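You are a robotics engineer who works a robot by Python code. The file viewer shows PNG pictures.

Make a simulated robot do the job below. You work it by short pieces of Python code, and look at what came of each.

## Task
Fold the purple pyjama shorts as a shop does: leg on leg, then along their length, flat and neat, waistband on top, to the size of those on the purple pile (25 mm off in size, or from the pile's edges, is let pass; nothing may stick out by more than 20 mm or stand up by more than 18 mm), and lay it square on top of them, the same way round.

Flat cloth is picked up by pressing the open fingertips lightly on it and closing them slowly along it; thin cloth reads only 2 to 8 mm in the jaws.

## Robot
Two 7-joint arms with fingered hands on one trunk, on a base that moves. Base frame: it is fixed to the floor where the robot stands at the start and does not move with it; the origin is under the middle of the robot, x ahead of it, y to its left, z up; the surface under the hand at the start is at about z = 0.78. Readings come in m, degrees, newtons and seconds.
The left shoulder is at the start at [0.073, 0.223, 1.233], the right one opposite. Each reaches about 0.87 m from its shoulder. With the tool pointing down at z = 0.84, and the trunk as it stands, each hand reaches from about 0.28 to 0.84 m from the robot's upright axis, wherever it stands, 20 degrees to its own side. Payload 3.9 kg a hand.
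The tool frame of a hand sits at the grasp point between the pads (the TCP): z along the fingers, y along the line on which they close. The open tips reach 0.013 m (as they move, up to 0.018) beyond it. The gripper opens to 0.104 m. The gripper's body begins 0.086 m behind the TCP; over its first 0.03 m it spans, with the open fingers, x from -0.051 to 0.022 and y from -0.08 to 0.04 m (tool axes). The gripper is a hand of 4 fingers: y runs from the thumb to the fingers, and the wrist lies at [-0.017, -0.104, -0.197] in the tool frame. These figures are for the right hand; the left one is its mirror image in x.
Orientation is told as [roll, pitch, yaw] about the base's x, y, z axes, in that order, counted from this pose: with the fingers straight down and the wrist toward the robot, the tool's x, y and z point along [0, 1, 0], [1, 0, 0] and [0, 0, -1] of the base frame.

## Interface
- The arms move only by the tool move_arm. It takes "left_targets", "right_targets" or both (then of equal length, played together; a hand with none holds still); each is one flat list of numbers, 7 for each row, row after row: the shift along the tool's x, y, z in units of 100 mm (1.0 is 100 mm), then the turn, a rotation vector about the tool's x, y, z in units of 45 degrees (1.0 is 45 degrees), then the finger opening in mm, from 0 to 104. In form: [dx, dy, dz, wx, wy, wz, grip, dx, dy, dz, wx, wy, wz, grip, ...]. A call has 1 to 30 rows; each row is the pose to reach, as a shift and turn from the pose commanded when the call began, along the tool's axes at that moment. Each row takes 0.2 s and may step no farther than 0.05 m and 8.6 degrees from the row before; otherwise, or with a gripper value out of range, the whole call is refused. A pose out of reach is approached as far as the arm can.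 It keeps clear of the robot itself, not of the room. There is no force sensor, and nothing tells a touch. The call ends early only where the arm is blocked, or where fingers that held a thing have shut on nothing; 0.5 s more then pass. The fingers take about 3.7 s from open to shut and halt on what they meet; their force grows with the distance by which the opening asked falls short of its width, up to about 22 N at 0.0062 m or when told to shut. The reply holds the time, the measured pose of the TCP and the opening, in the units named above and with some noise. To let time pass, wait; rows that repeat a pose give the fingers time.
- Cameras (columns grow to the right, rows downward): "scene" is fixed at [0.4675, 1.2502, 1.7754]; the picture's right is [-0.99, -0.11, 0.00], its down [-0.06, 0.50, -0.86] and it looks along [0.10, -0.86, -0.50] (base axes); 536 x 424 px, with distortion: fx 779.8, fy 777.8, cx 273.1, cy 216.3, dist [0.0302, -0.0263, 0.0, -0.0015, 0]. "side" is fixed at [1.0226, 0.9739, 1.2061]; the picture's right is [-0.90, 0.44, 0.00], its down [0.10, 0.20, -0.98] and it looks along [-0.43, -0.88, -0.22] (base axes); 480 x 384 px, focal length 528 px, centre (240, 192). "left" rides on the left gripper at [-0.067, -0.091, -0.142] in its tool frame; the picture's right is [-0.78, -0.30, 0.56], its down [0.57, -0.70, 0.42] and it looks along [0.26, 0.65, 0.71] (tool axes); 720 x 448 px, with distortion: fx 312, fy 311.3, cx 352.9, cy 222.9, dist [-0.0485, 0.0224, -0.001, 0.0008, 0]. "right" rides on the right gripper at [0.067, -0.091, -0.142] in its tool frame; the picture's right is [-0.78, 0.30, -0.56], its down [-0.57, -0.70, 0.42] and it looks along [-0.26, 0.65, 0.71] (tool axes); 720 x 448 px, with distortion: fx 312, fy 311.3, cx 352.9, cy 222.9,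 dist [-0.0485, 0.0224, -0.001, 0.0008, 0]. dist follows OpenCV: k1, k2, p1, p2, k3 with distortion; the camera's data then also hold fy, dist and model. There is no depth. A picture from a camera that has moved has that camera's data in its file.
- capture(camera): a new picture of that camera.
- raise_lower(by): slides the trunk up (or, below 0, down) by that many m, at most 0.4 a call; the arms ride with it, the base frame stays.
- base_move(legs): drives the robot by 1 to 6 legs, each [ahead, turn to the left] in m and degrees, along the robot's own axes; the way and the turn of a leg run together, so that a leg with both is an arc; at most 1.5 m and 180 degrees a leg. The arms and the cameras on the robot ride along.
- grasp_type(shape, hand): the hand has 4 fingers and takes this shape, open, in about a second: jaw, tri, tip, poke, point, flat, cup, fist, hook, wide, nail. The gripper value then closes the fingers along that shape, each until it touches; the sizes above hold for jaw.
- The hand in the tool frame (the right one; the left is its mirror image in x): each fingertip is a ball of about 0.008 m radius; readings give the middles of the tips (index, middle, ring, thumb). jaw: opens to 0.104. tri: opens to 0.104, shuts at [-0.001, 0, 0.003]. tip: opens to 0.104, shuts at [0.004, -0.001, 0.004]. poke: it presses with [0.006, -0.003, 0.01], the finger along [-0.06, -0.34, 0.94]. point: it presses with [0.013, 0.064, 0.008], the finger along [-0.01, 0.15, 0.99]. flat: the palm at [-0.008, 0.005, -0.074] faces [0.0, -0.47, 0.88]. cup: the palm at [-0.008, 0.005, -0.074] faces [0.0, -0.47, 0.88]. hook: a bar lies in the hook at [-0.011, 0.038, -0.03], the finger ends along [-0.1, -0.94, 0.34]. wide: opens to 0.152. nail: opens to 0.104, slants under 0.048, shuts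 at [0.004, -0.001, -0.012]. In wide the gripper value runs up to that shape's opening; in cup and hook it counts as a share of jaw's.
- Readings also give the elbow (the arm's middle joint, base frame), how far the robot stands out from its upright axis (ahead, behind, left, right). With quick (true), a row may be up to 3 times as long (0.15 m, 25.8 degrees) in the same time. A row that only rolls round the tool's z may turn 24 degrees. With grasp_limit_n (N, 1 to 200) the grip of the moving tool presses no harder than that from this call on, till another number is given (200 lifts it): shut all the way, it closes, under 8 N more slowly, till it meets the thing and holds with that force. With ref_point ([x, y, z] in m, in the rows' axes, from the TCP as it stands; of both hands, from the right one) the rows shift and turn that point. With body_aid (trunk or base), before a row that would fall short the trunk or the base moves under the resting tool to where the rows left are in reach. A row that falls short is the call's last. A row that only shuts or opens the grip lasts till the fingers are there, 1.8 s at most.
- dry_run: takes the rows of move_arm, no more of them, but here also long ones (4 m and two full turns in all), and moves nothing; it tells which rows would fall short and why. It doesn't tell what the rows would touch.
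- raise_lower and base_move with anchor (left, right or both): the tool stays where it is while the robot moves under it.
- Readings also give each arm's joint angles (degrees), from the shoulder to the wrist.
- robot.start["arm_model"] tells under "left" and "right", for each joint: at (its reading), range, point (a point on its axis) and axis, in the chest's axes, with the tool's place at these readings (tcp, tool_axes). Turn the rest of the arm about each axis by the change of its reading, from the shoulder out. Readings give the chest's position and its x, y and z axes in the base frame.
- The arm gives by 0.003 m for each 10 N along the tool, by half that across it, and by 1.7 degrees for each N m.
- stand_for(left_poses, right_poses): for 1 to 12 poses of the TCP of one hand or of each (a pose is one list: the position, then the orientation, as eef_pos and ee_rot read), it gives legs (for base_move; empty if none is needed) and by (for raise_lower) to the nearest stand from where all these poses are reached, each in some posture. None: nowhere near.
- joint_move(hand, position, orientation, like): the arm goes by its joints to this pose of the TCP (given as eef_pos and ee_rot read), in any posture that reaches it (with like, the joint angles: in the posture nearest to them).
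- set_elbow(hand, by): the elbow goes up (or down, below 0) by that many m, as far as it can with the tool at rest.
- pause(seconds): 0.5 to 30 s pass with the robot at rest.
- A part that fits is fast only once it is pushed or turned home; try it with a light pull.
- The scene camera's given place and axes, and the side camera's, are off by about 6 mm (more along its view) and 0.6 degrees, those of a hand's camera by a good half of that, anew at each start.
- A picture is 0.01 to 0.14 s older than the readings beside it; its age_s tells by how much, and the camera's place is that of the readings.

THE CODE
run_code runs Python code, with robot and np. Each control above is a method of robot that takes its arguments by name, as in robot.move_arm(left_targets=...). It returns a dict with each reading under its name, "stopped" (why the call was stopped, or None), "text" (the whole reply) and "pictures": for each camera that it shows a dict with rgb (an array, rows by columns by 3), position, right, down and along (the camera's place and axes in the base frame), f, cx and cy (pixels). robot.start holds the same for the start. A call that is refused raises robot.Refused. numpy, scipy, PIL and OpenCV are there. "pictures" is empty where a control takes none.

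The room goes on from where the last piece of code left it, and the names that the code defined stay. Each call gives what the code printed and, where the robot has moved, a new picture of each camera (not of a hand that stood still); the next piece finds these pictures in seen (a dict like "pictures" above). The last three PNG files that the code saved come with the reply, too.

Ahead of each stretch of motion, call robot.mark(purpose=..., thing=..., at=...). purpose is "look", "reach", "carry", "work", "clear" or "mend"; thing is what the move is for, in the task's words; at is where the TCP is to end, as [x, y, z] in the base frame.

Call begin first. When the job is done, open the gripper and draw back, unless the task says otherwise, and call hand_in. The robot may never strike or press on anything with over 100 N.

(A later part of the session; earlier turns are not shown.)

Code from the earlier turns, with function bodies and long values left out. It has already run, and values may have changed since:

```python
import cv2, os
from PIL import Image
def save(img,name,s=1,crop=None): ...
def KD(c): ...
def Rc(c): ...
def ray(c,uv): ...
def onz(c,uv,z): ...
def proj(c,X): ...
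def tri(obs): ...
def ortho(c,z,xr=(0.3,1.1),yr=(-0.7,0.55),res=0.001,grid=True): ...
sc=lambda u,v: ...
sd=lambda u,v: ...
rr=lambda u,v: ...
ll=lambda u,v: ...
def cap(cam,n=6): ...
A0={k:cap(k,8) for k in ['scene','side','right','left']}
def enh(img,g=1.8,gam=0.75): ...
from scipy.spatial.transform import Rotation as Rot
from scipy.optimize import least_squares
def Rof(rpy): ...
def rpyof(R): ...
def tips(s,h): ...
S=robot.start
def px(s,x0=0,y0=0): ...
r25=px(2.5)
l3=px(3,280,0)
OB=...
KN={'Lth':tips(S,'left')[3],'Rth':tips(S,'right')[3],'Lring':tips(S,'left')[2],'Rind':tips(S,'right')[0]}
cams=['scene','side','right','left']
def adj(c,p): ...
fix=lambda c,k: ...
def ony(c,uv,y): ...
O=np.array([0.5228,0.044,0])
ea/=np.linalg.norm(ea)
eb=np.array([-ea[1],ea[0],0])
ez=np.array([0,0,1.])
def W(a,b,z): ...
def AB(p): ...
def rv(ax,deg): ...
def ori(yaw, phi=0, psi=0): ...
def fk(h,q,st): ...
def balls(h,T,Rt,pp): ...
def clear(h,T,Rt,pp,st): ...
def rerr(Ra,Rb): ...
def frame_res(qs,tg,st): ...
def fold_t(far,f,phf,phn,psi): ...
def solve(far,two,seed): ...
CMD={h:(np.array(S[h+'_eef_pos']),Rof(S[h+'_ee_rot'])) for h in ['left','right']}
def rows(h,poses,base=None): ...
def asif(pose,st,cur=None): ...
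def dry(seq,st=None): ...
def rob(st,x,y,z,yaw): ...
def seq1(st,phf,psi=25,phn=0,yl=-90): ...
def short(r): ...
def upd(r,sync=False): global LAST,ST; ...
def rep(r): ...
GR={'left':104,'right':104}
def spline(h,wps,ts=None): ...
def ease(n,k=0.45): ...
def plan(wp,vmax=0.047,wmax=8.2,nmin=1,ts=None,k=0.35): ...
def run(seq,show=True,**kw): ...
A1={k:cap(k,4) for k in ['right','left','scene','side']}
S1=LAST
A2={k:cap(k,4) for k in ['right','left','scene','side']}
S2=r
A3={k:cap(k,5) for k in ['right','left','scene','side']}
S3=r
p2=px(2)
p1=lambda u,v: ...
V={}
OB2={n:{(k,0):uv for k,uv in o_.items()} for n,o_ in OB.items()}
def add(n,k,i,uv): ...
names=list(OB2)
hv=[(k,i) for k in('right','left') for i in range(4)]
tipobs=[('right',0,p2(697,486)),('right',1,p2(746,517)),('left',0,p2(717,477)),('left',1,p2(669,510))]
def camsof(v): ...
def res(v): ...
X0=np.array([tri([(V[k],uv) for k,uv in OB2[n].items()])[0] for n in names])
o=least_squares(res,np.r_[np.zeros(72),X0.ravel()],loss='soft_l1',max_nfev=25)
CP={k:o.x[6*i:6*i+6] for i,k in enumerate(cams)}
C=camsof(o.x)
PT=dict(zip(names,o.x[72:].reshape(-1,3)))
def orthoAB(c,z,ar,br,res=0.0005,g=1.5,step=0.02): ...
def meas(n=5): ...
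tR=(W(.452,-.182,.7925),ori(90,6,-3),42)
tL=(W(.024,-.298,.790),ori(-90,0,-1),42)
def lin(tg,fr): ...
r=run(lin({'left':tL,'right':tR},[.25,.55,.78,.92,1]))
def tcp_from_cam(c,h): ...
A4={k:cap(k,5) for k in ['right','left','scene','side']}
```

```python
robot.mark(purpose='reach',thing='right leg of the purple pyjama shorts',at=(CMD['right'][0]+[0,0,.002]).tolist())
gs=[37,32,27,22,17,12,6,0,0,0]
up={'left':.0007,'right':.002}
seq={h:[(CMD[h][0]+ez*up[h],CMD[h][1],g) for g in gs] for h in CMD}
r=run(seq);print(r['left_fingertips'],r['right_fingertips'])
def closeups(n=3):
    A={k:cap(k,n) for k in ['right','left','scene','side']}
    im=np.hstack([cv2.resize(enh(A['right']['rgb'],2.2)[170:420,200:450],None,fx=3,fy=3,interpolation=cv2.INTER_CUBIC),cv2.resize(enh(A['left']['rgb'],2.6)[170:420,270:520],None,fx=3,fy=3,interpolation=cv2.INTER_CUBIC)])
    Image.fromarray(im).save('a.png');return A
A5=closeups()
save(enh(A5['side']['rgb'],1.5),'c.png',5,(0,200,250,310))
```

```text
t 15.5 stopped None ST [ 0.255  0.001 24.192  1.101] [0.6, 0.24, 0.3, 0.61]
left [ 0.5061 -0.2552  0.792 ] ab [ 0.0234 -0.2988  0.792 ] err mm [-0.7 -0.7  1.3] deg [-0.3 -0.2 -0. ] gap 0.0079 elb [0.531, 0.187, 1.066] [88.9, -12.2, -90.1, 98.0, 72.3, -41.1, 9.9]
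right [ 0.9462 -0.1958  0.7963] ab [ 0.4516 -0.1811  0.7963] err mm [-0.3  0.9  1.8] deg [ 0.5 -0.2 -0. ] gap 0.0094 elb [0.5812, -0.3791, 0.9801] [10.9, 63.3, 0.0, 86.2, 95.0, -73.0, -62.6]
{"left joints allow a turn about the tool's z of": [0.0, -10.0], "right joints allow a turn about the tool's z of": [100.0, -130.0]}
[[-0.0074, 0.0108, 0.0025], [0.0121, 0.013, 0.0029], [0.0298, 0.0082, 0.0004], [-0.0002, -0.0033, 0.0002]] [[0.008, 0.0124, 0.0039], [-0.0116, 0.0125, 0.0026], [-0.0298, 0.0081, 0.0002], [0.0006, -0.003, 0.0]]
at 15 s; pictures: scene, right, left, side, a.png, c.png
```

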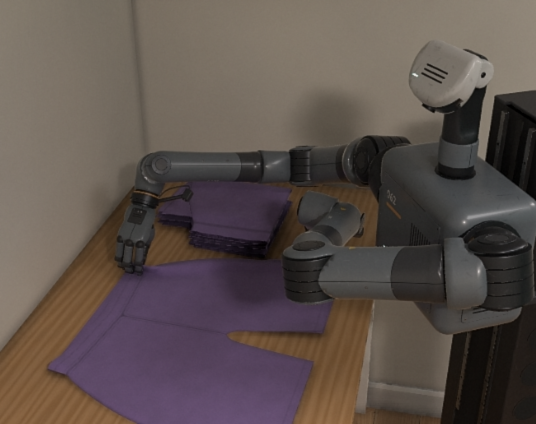

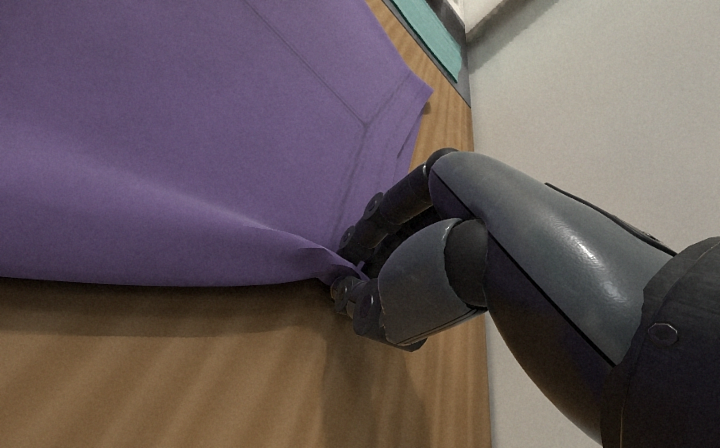

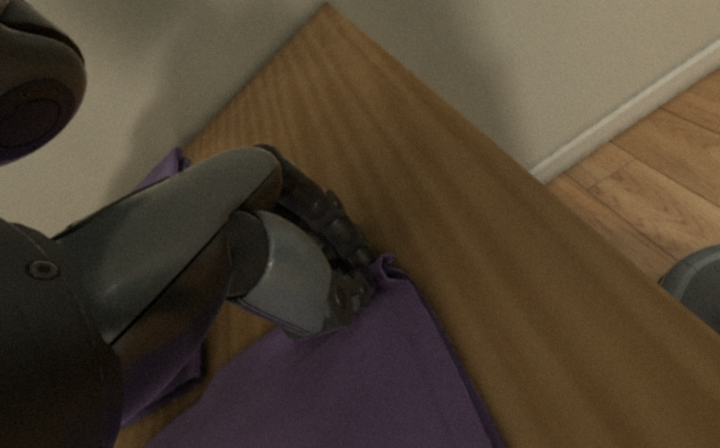

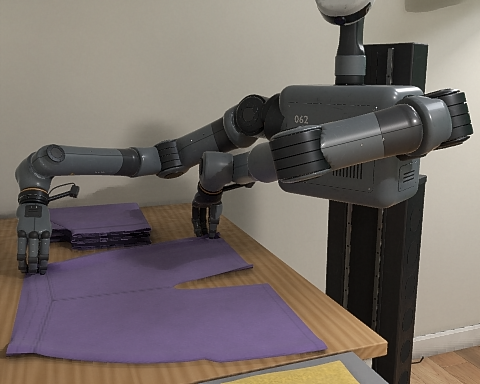

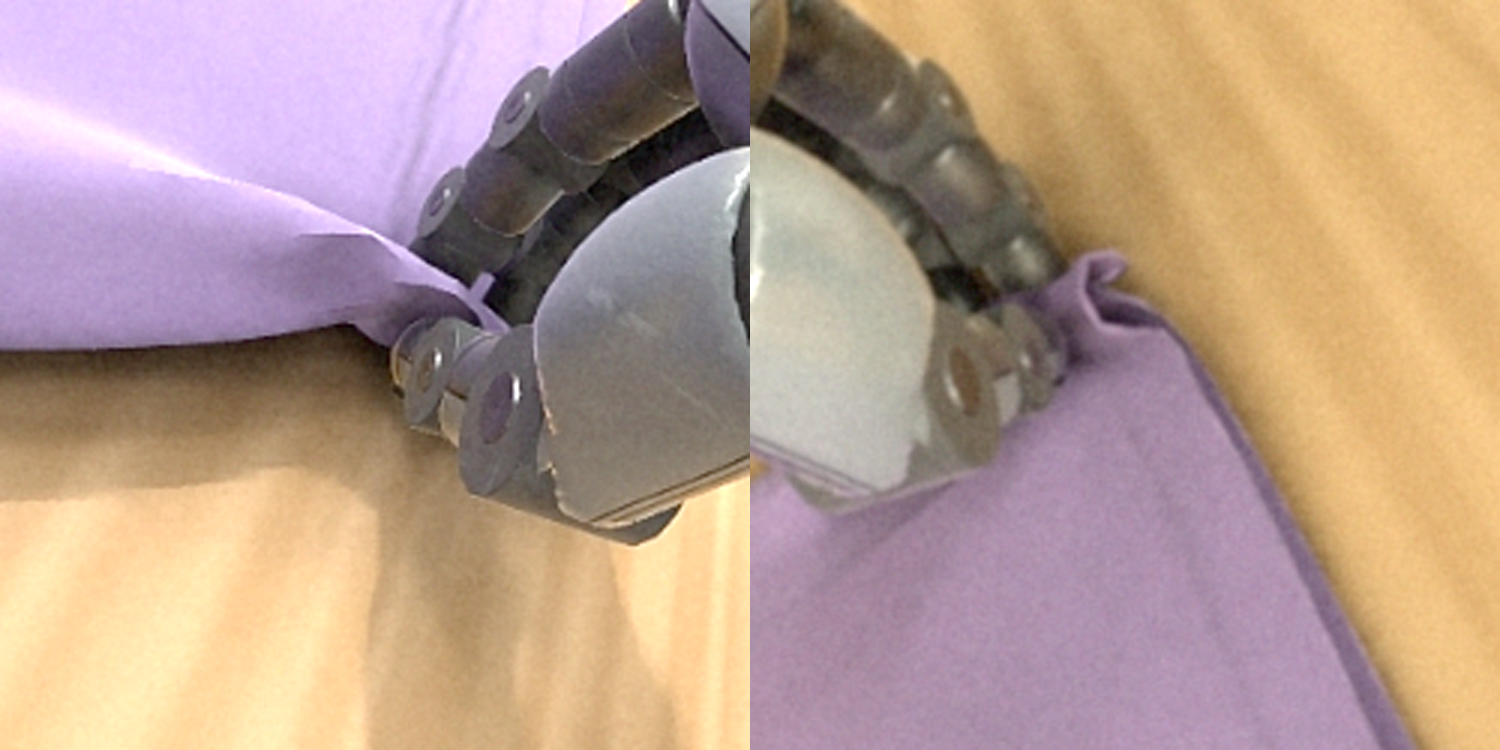

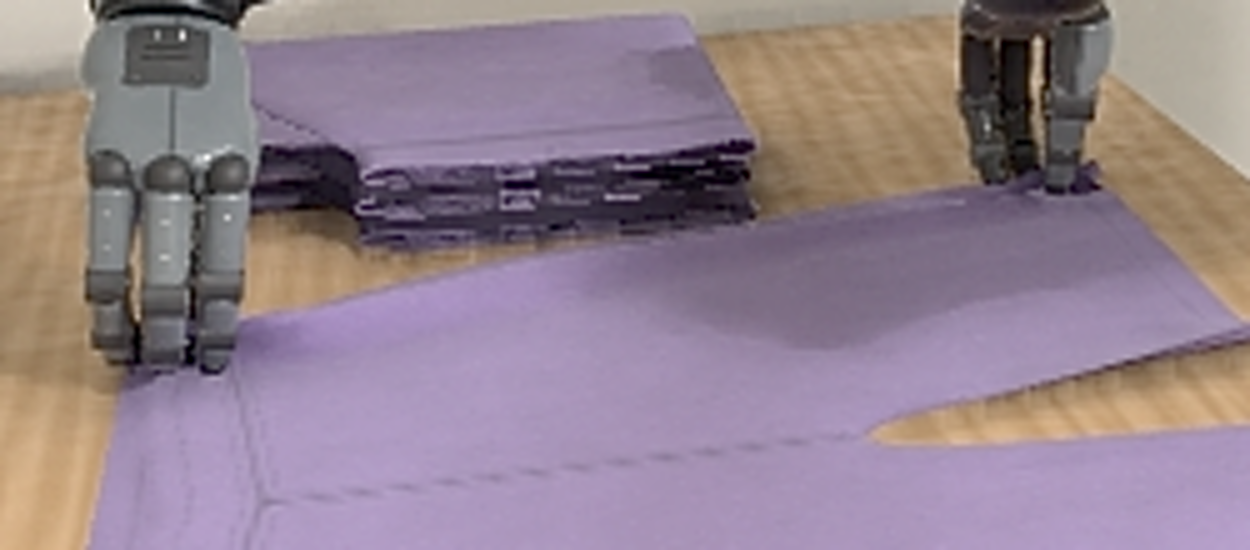

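```python
ims=[orthoAB(fix(A5['scene'],'scene'),.784,(-.06,.54),(-.34,.36),.001,step=.05),orthoAB(fix(A5['side'],'side'),.784,(-.06,.54),(-.34,.36),.001,step=.05)]
Image.fromarray(np.hstack(ims)).save('a.png')
ims=[orthoAB(fix(A0['scene'],'scene'),.784,(-.06,.54),(-.34,.36),.001,step=.05),orthoAB(fix(A0['side'],'side'),.784,(-.06,.54),(-.34,.36),.001,step=.05)]
Image.fromarray(np.hstack(ims)).save('b.png')
```

```text
at 15 s; pictures: a.png, b.png
```

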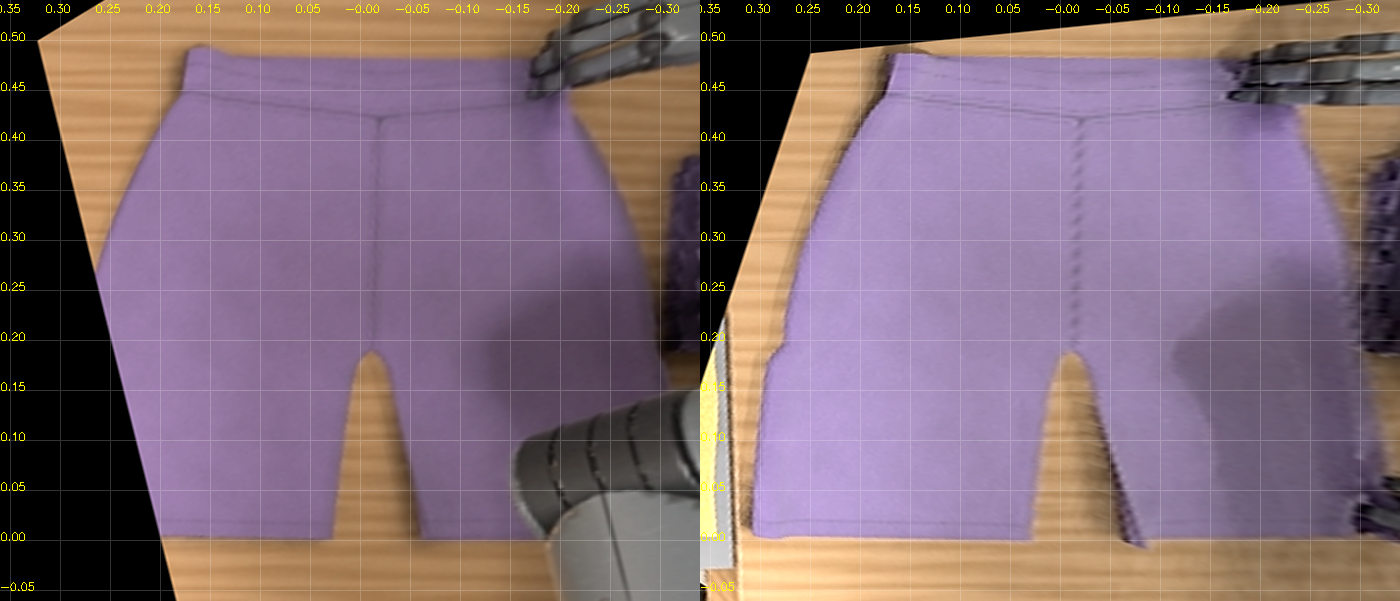

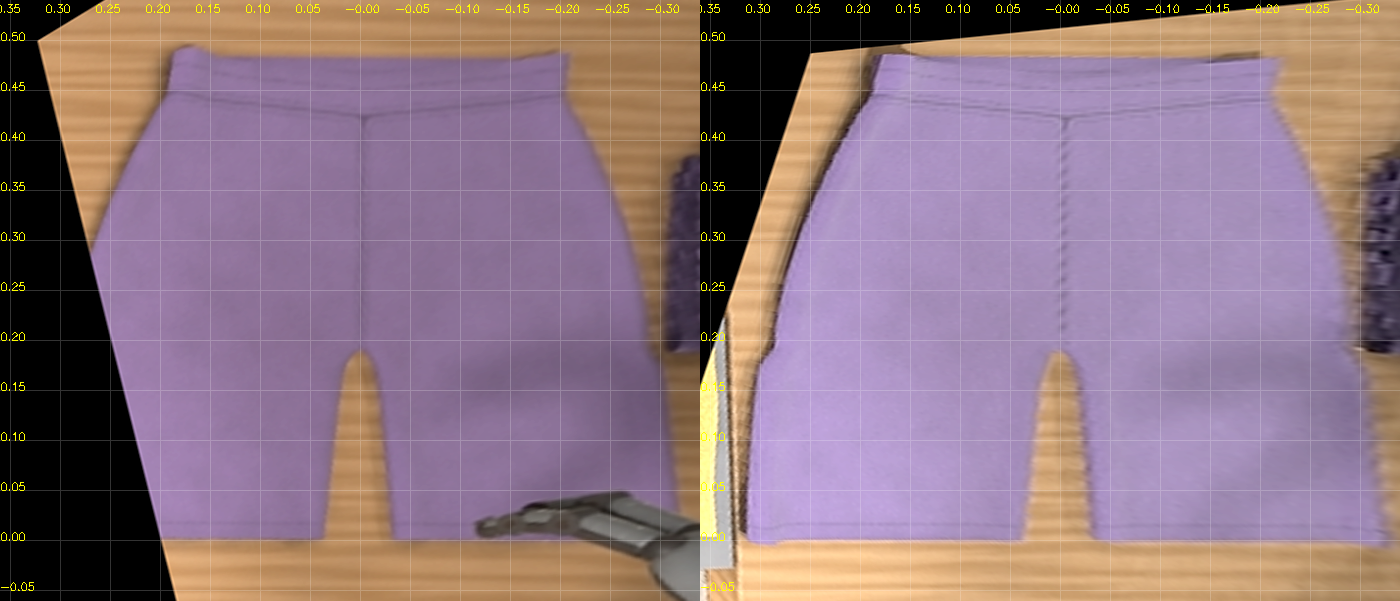

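```python
def arc1(u):
    th=np.pi*u;c=(1-np.cos(th))/2;s=np.sin(th);k=np.clip((u-.25)/.65,0,1);k=k*k*(3-2*k)
    pr=W(.452+.004*c,-.182+(.182+.128)*c,.7945+.03*c+.095*s)
    pl=W(.024-.002*c,-.298+(.298+.255)*c,.7907+.035*c+.155*s)
    return {'right':(pr,ori(90+1*c,6+8*c,-3+28*k),0),'left':(pl,ori(-90+1*c,0,-1+29*k),0)}
us=ease(26,.45);seq={h:[arc1(u)[h] for u in us] for h in CMD}
print(max(np.linalg.norm(a[0]-b[0]) for a,b in zip(seq['left'],seq['left'][1:])))
print(short(dry(seq)))
```

```text
0.048355593504720226
[('every', '')]
at 15 s; pictures: scene, side
```

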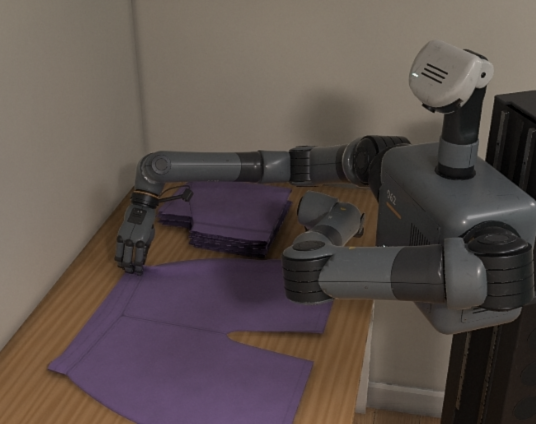

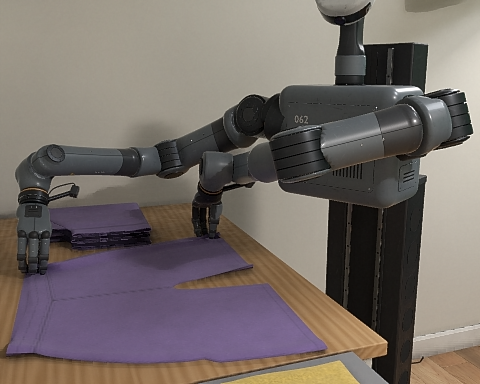

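```python
robot.mark(purpose='work',thing='purple pyjama shorts: fold leg on leg',at=arc1(1)['right'][0].tolist())
us=0.4*ease(12,.4);seq={h:[arc1(u)[h] for u in us] for h in CMD}
r=run(seq)
```

```text
t 18.5 stopped None ST [ 0.256 -0.001 24.186  1.099] [0.66, 0.24, 0.33, 0.54]
left [ 0.5311 -0.0652  0.9483] ab [ 0.0228 -0.1071  0.9483] err mm [-0.5 -0.1 -1.9] deg [-0.1 -0.2 -0.2] gap 0.0068 elb [0.4883, 0.39, 1.1799] [97.2, 34.7, -74.3, 132.5, 103.4, -43.1, -6.5]
right [ 0.9621 -0.0909  0.8949] ab [ 0.4534 -0.075   0.8949] err mm [-0.  -0.1 -0.3] deg [ 0.5  0.1 -0.1] gap 0.0068 elb [0.631, -0.3461, 1.007] [28.1, 64.2, -9.7, 94.5, 87.4, -76.5, -42.9]
{"left joints allow a turn about the tool's z of": [140.0, -40.0], "right joints allow a turn about the tool's z of": [130.0, -140.0]}
at 19 s; pictures: scene, right, left, side
```

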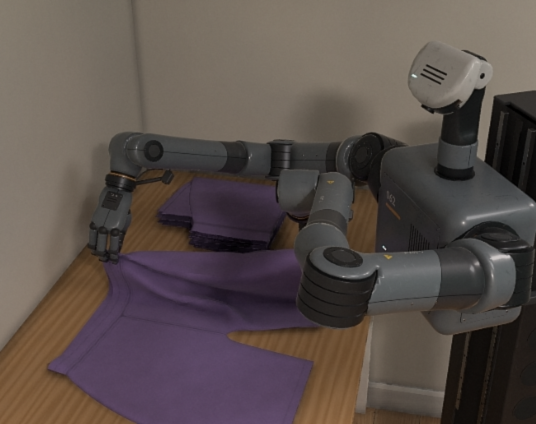

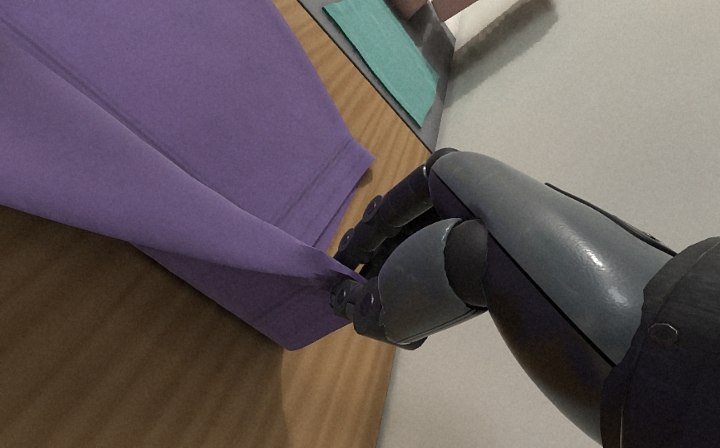

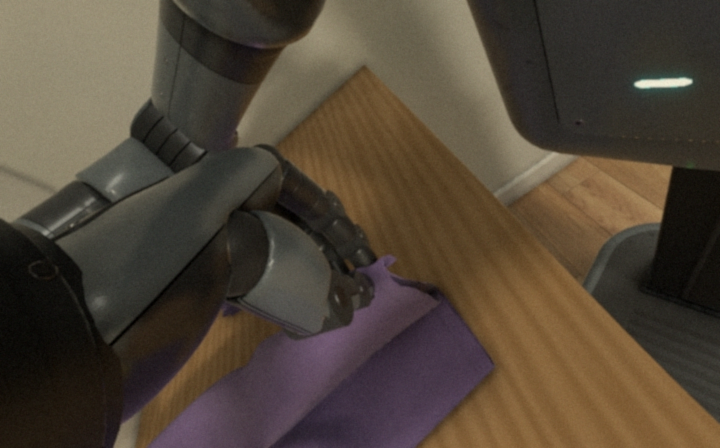

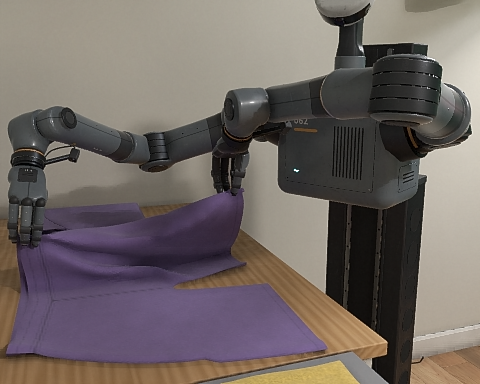

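```python
def arc1b(u):
    t=arc1(u);pr=t['right'][0];pl=t['left'][0];d=AB(pr)-AB(pl)
    da=np.sqrt(.4475**2-d[1]**2-d[2]**2)-d[0];k=np.clip((u-.4)/.15,0,1)
    t['left']=(pl-ea*da*k*.7,)+t['left'][1:];t['right']=(pr+ea*da*k*.3,)+t['right'][1:]
    return t
us=0.4+0.52*ease(18,.5);seq={h:[arc1b(u)[h] for u in us] for h in CMD}
r=run(seq)
```

```text
t 23.7 stopped None ST [ 0.256  0.    24.186  1.1  ] [0.77, 0.24, 0.54, 0.39]
left [0.5811 0.2848 0.8611] ab [0.0256 0.2464 0.8611] err mm [ 0.8  0.  -2.6] deg [ 0.3 -0.3 -0.2] gap 0.0065 elb [0.2849, 0.5222, 1.0699] [49.8, 71.8, -53.4, 106.1, 146.8, -77.5, -88.3]
right [0.9895 0.1058 0.8478] ab [0.4543 0.1236 0.8478] err mm [-0.4  0.5  0.1] deg [ 0.5 -0.  -0.2] gap 0.0061 elb [0.7048, -0.1439, 1.0279] [63.5, 34.8, -45.4, 64.6, 60.8, -81.9, -32.1]
{"left joints allow a turn about the tool's z of": [120.0, -70.0], "right joints allow a turn about the tool's z of": [140.0, -20.0]}
at 24 s; pictures: scene, right, left, side
```

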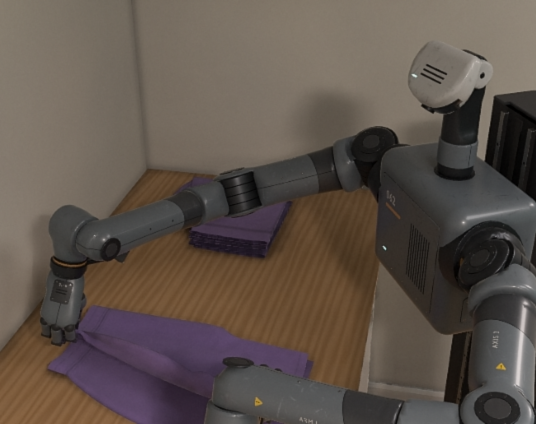

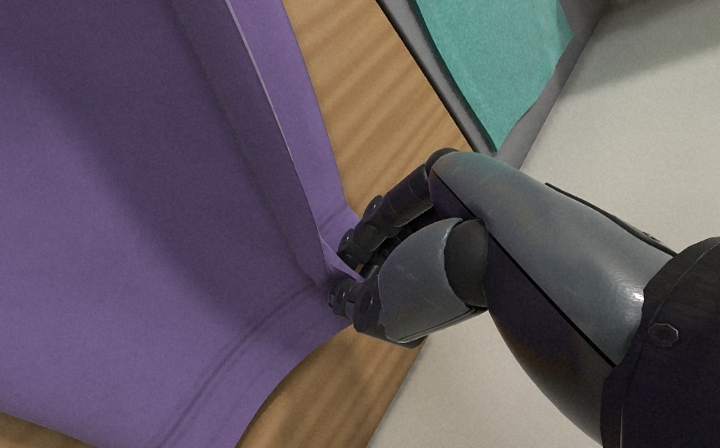

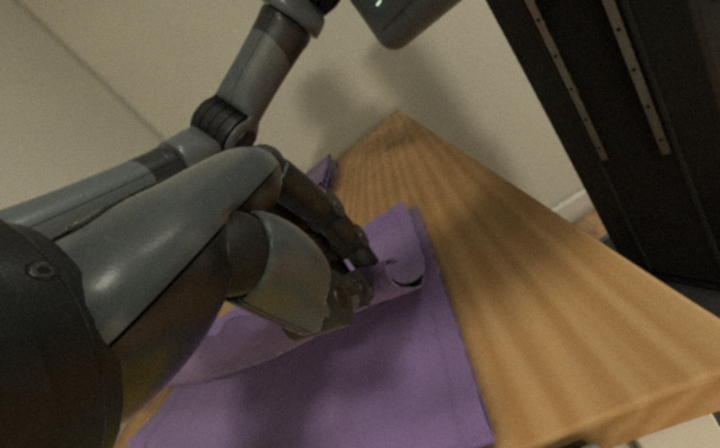

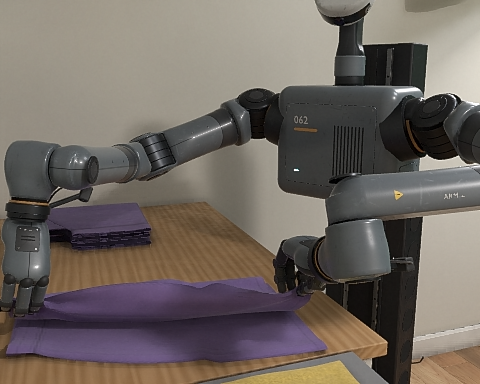

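```python
A6={k:cap(k,4) for k in ['right','left','scene','side']}
save(enh(A6['side']['rgb'],1.4),'a.png',4,(0,230,360,384))
save(enh(A6['scene']['rgb'],1.7),'b.png',4,(20,280,340,424))
ims=[orthoAB(fix(A6[k],k),.786,(-.06,.54),(-.08,.36),.001,step=.05) for k in ['scene','right','left']]
Image.fromarray(np.hstack(ims)).save('c.png')
```

```text
at 24 s; pictures: a.png, b.png, c.png
```

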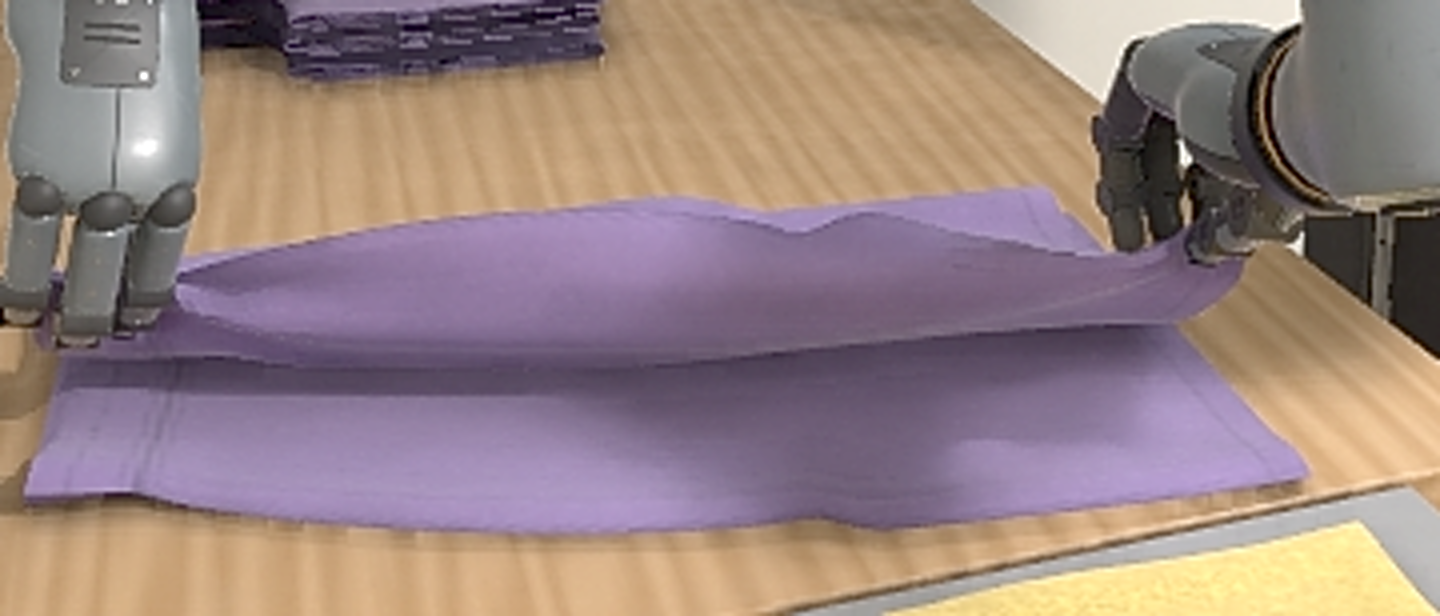

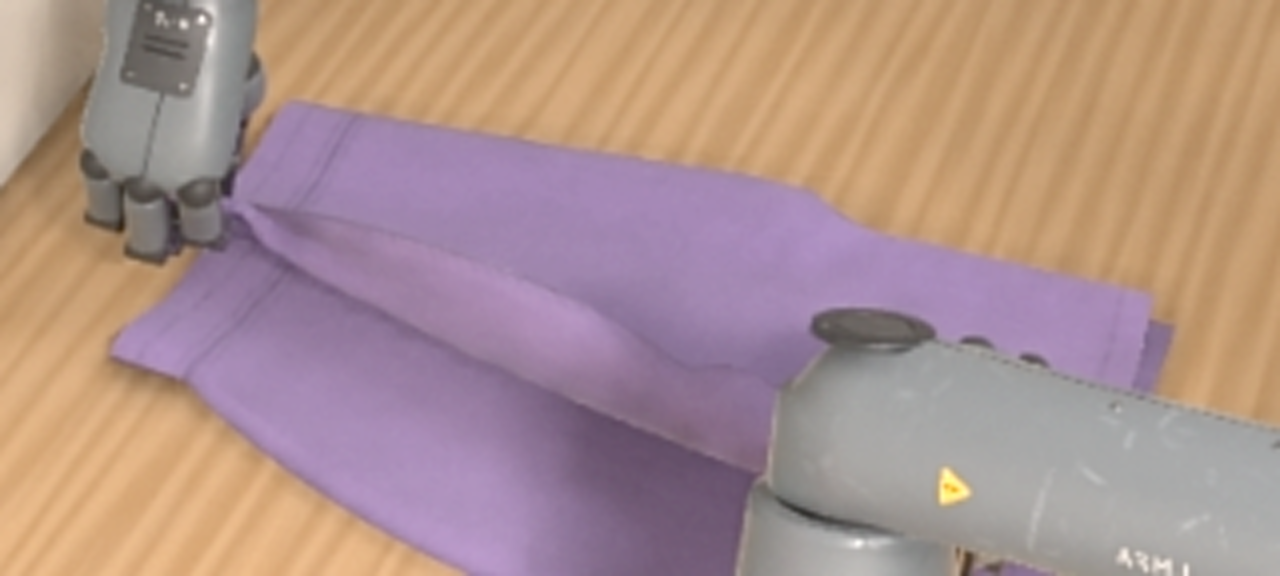

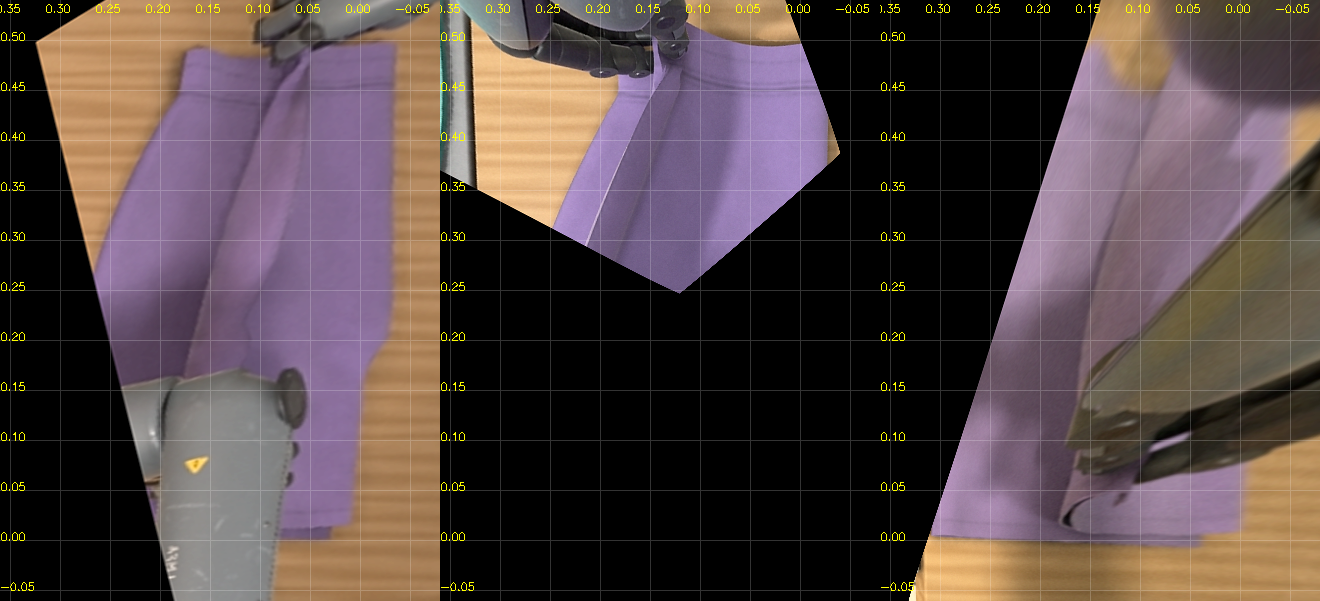

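```python
sA=px(4,0,230);cA=px(4,20,280)
F6={k:fix(A6[k],k) for k in A6}
for n,ob in dict(notch=[('side',sA(805,232)),('scene',cA(690,367))],hemin=[('side',sA(1045,187)),('scene',cA(1150,292)),('left',(401,203))],crotch=[('side',sA(690,197)),('scene',cA(808,190))],wfold=[('scene',cA(292,100)),('side',sA(45,272))]).items():
    X,e=tri([(F6[k],uv) for k,uv in ob]);print(n,AB(X),e)
def curve(c1,pts1,c2,pts2):
    P2=np.array(pts2,float);t=np.linspace(0,len(P2)-1,300);D=np.stack([np.interp(t,np.arange(len(P2)),P2[:,i]) for i in(0,1)],1)
    for p in pts1:
        best=min((tri([(c1,p),(c2,q)]) for q in D),key=lambda x:x[1][0]);print(AB(best[0]),best[1])
curve(F6['scene'],[cA(*p) for p in[(350,222),(480,262),(590,307)]],F6['side'],[sA(*p) for p in[(180,280),(300,247),(450,217),(600,203),(700,212),(800,232)]])
save(enh(A6['left']['rgb'],2.2),'a.png',4,(150,170,510,448))
save(enh(A6['right']['rgb'],1.8),'b.png',3,(100,0,460,448))
```

```text
notch [0.1828 0.2034 0.8679] [0.0004, 0.0004]
hemin [0.0115 0.0217 0.7949] [0.0017, 0.0041, 0.0043]
crotch [0.1939 0.0019 0.8083] [0.0017, 0.0017]
wfold [ 0.4928 -0.0284  0.794 ] [0.0026, 0.0026]
[0.3715 0.1418 0.8638] [0.0, 0.0]
[0.2926 0.1722 0.8797] [0.0001, 0.0001]
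[0.2335 0.1891 0.879 ] [0.0001, 0.0001]
at 24 s; pictures: a.png, b.png
```

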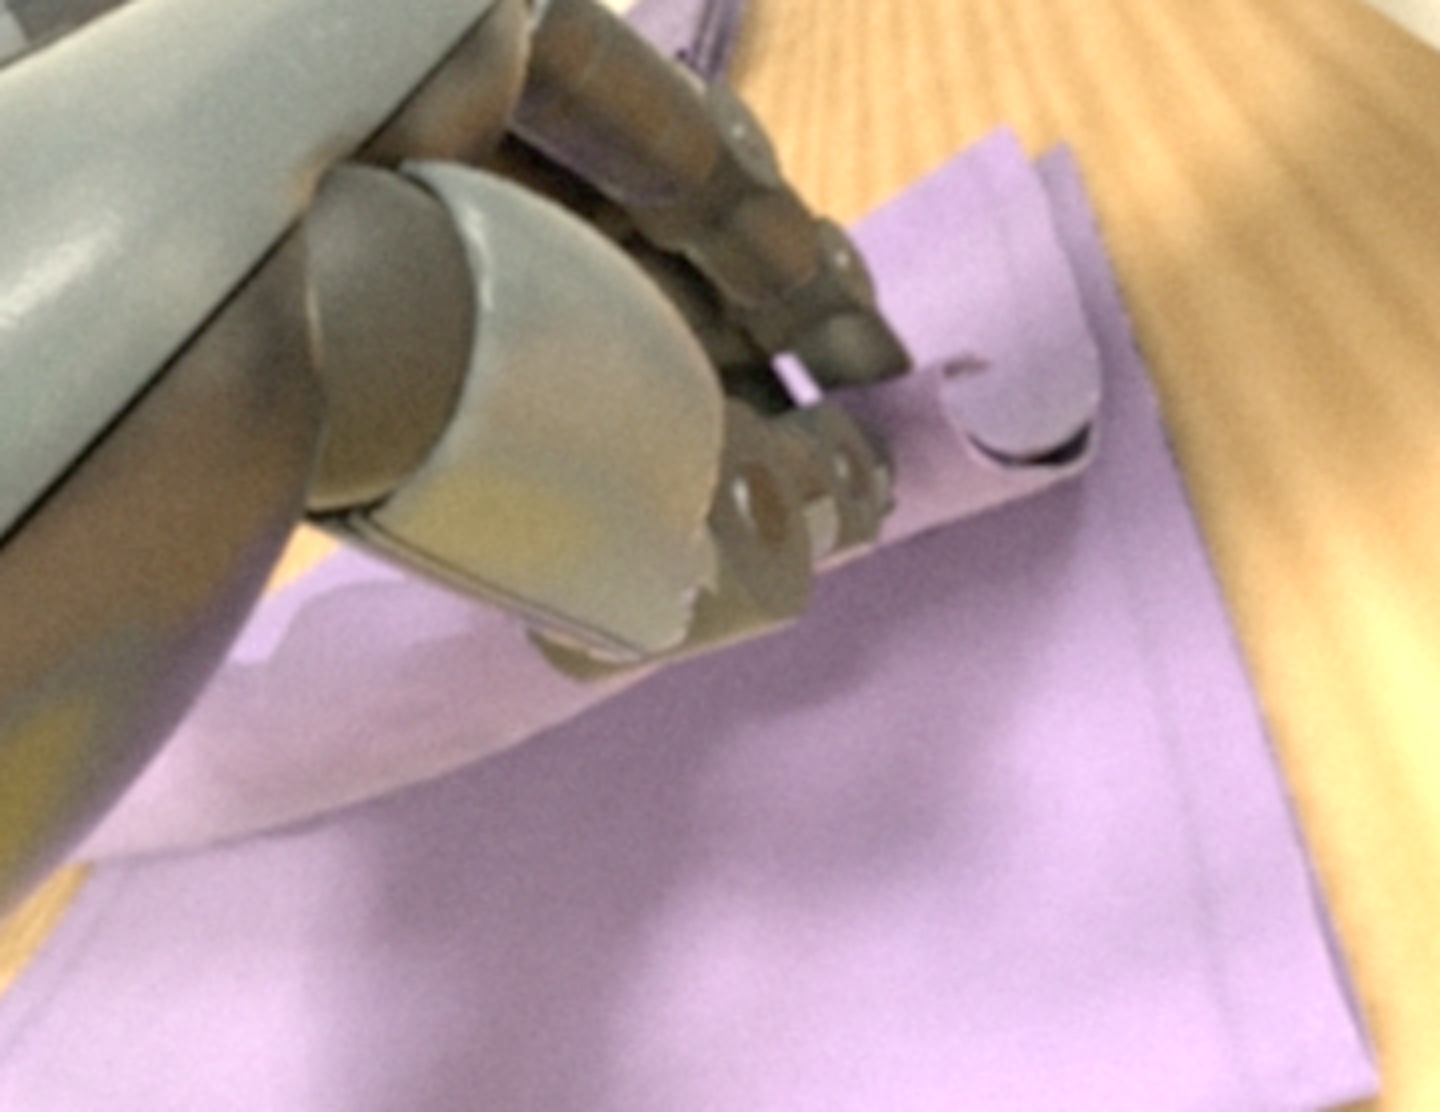

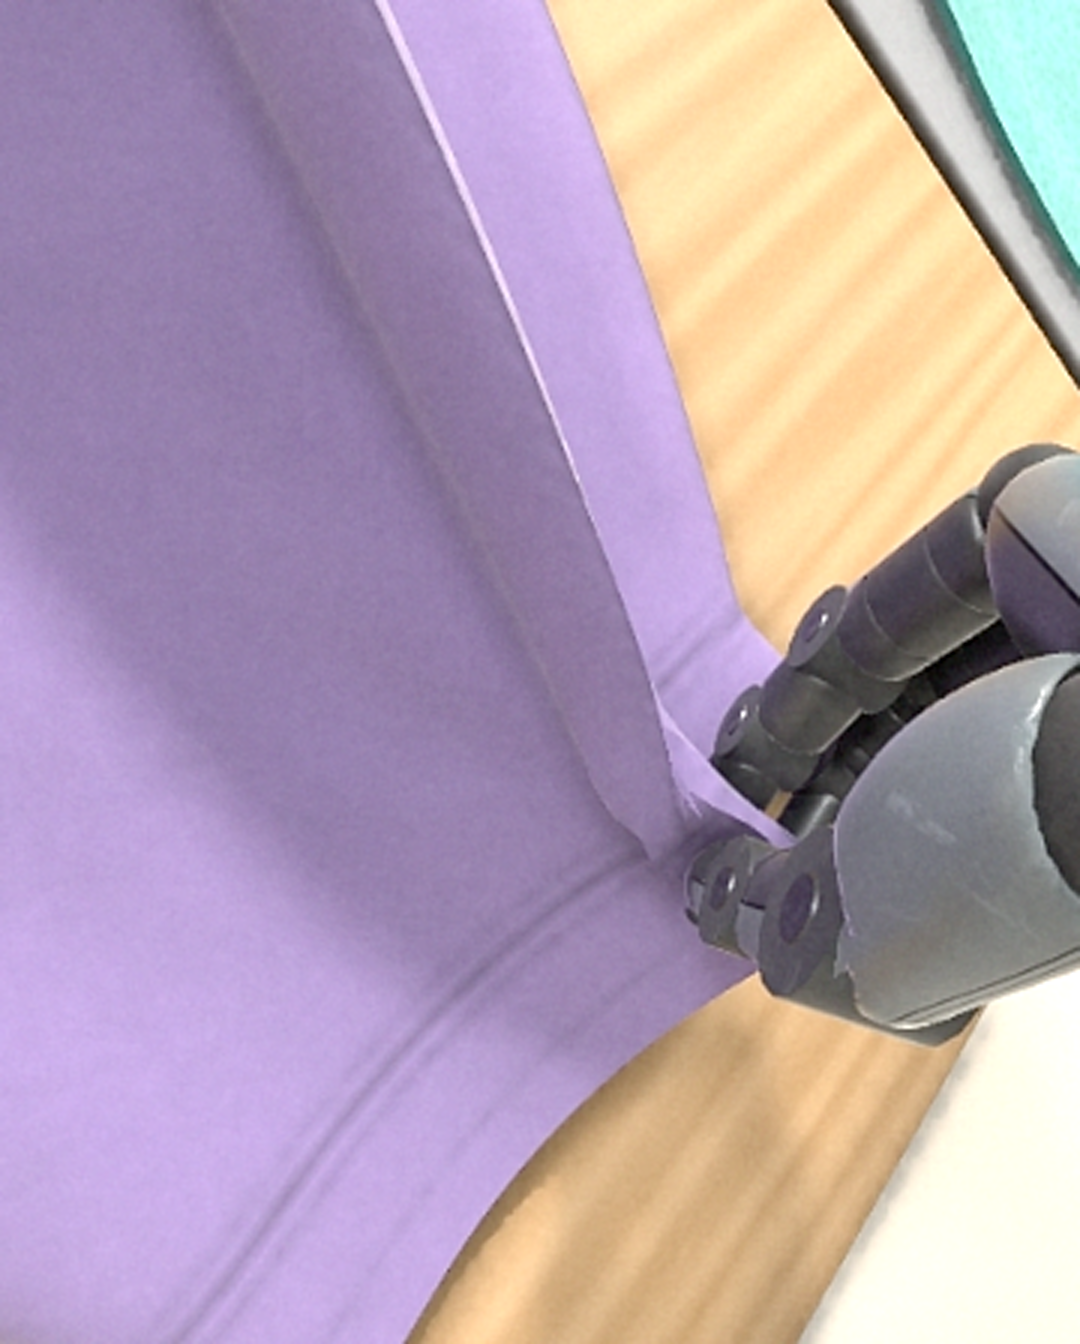

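```python
tR=(W(.452,.142,.819),ori(92,16,45),0);tL=(W(.019,.268,.813),ori(-88,0,45),0)
seq=lin({'left':tL,'right':tR},ease(8,.5));d=short(dry(seq));print(d)
if d[0][0]=='every':
    robot.mark(purpose='work',thing='purple pyjama shorts: fold leg on leg',at=tR[0].tolist())
    r=run(seq)
    A7={k:cap(k,3) for k in ['right','left','scene','side']}
    save(enh(A7['side']['rgb'],1.4),'a.png',4,(0,230,360,384))
    save(enh(A7['scene']['rgb'],1.7),'b.png',4,(20,280,340,424))
```

```text
[('every', '')]
t 25.8 stopped None ST [ 0.257  0.    24.192  1.1  ] [0.78, 0.24, 0.52, 0.29]
left [0.5786 0.3065 0.811 ] ab [0.0203 0.2676 0.811 ] err mm [ 1.2 -0.6 -2. ] deg [ 0.2 -0.2 -0.1] gap 0.0061 elb [0.29, 0.5, 0.9919] [36.5, 59.1, -44.4, 86.7, 149.8, -91.8, -96.5]
right [0.9896 0.1234 0.8209] ab [0.452  0.141  0.8209] err mm [-0.1 -1.   1.9] deg [ 1.5 -0.1 -0. ] gap 0.0054 elb [0.666, 0.0012, 1.078] [85.2, 11.2, -88.2, 18.5, 89.3, -77.3, -45.0]
{"left joints allow a turn about the tool's z of": [90.0, -90.0], "right joints allow a turn about the tool's z of": [0.0, 0.0]}
at 26 s; pictures: scene, right, left, side, a.png, b.png
```

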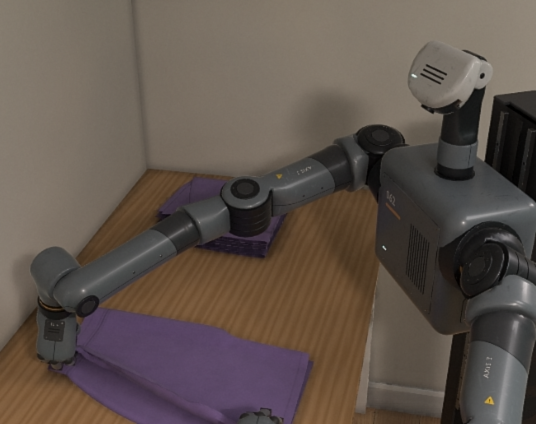

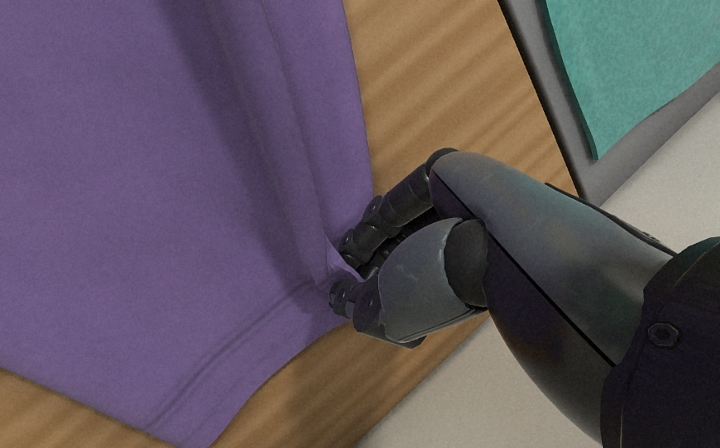

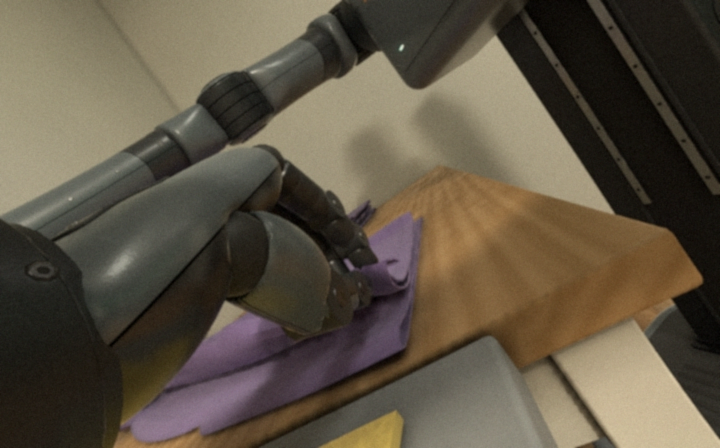

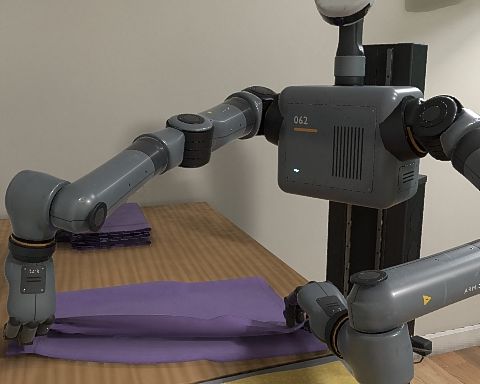

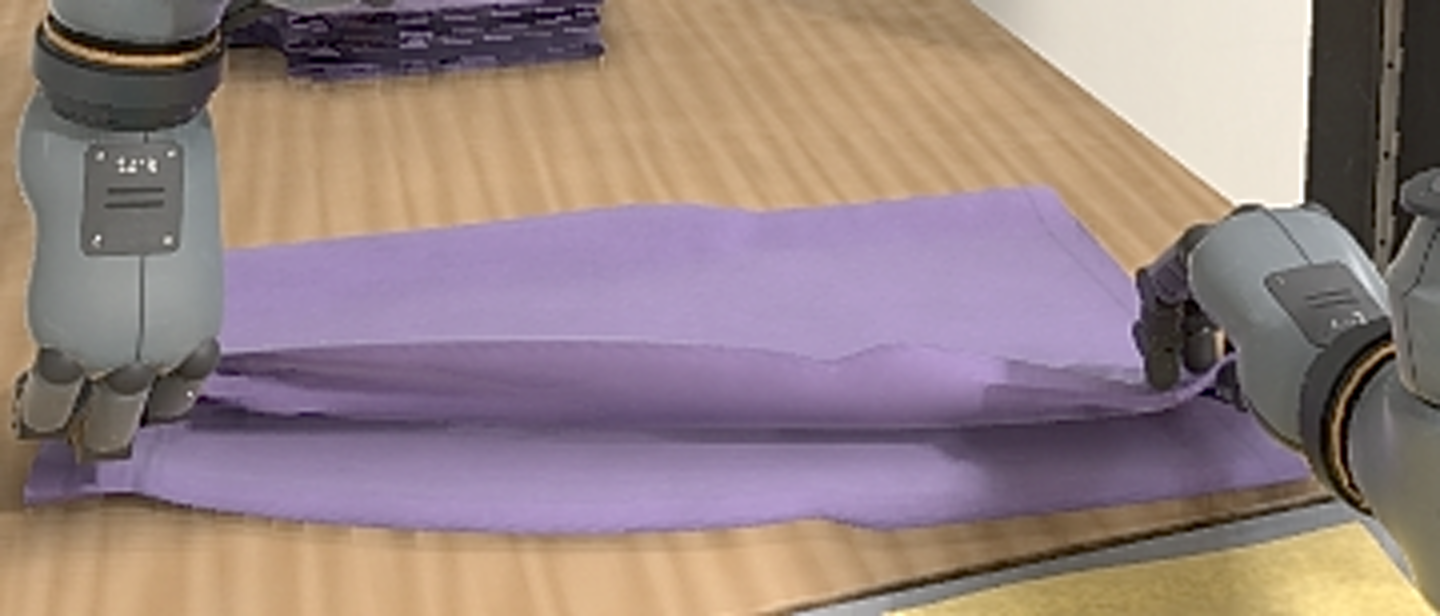

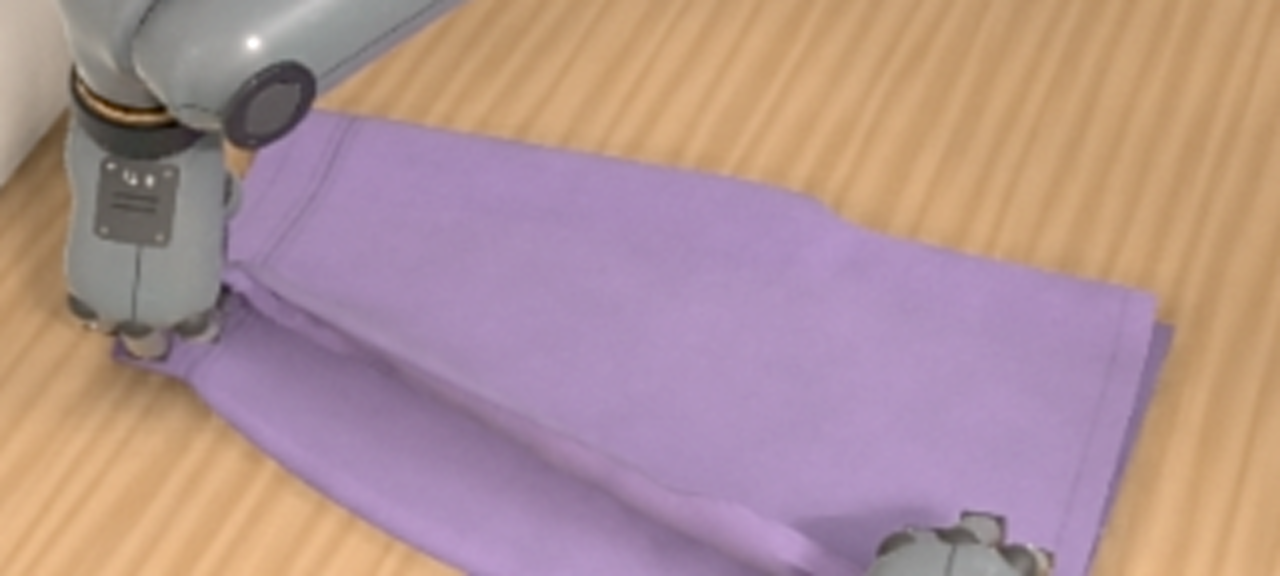

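```python
wp={'right':[(W(.452,.139,.826),ori(92,16,42),22),(W(.452,.150,.829),ori(92,17,38),34),(W(.45,.195,.84),ori(90,18,24),40),(W(.44,.215,.875),ori(84,18,15),42)],
'left':[(W(.019,.265,.818),ori(-88,0,45),22),(W(.019,.277,.822),ori(-88,0,44),34),(W(.019,.33,.835),ori(-88,0,38),40),(W(.019,.36,.875),ori(-84,0,25),42)]}
seq=plan(wp,nmin=15,ts=[0,.3,.5,.8,1],k=0.0);d=short(dry(seq));print(d,len(seq['left']))
if d[0][0]=='every':
    robot.mark(purpose='clear',thing='purple pyjama shorts',at=wp['right'][-1][0].tolist())
    r=run(seq)
    A8={k:cap(k,3) for k in ['right','left','scene','side']}
    save(enh(A8['side']['rgb'],1.4),'a.png',4,(0,230,360,384))
    save(enh(A8['scene']['rgb'],1.7),'b.png',4,(20,280,340,424))
```

```text
[('every', '')] 15
t 30.1 stopped None ST [ 0.256  0.    24.186  1.1  ] [0.81, 0.24, 0.54, 0.39]
left [0.59   0.3979 0.8731] ab [0.0194 0.3597 0.8731] err mm [ 0.3 -0.3 -1.9] deg [-0.1 -0.5 -0.2] gap 0.0425 elb [0.2761, 0.521, 1.06] [44.9, 71.0, -42.1, 90.3, 142.7, -92.8, -87.9]
right [0.9864 0.1954 0.8794] ab [0.4392 0.2119 0.8794] err mm [-1.2 -2.9  4.4] deg [ 1.4 -0.1 -0.1] gap 0.0407 elb [0.7172, -0.1382, 1.1251] [84.6, 42.2, -83.0, 70.5, 81.5, -53.1, -10.1]
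{"left joints allow a turn about the tool's z of": [100.0, -240.0], "right joints allow a turn about the tool's z of": [120.0, -30.0]}
at 30 s; pictures: scene, right, left, side, a.png, b.png
```

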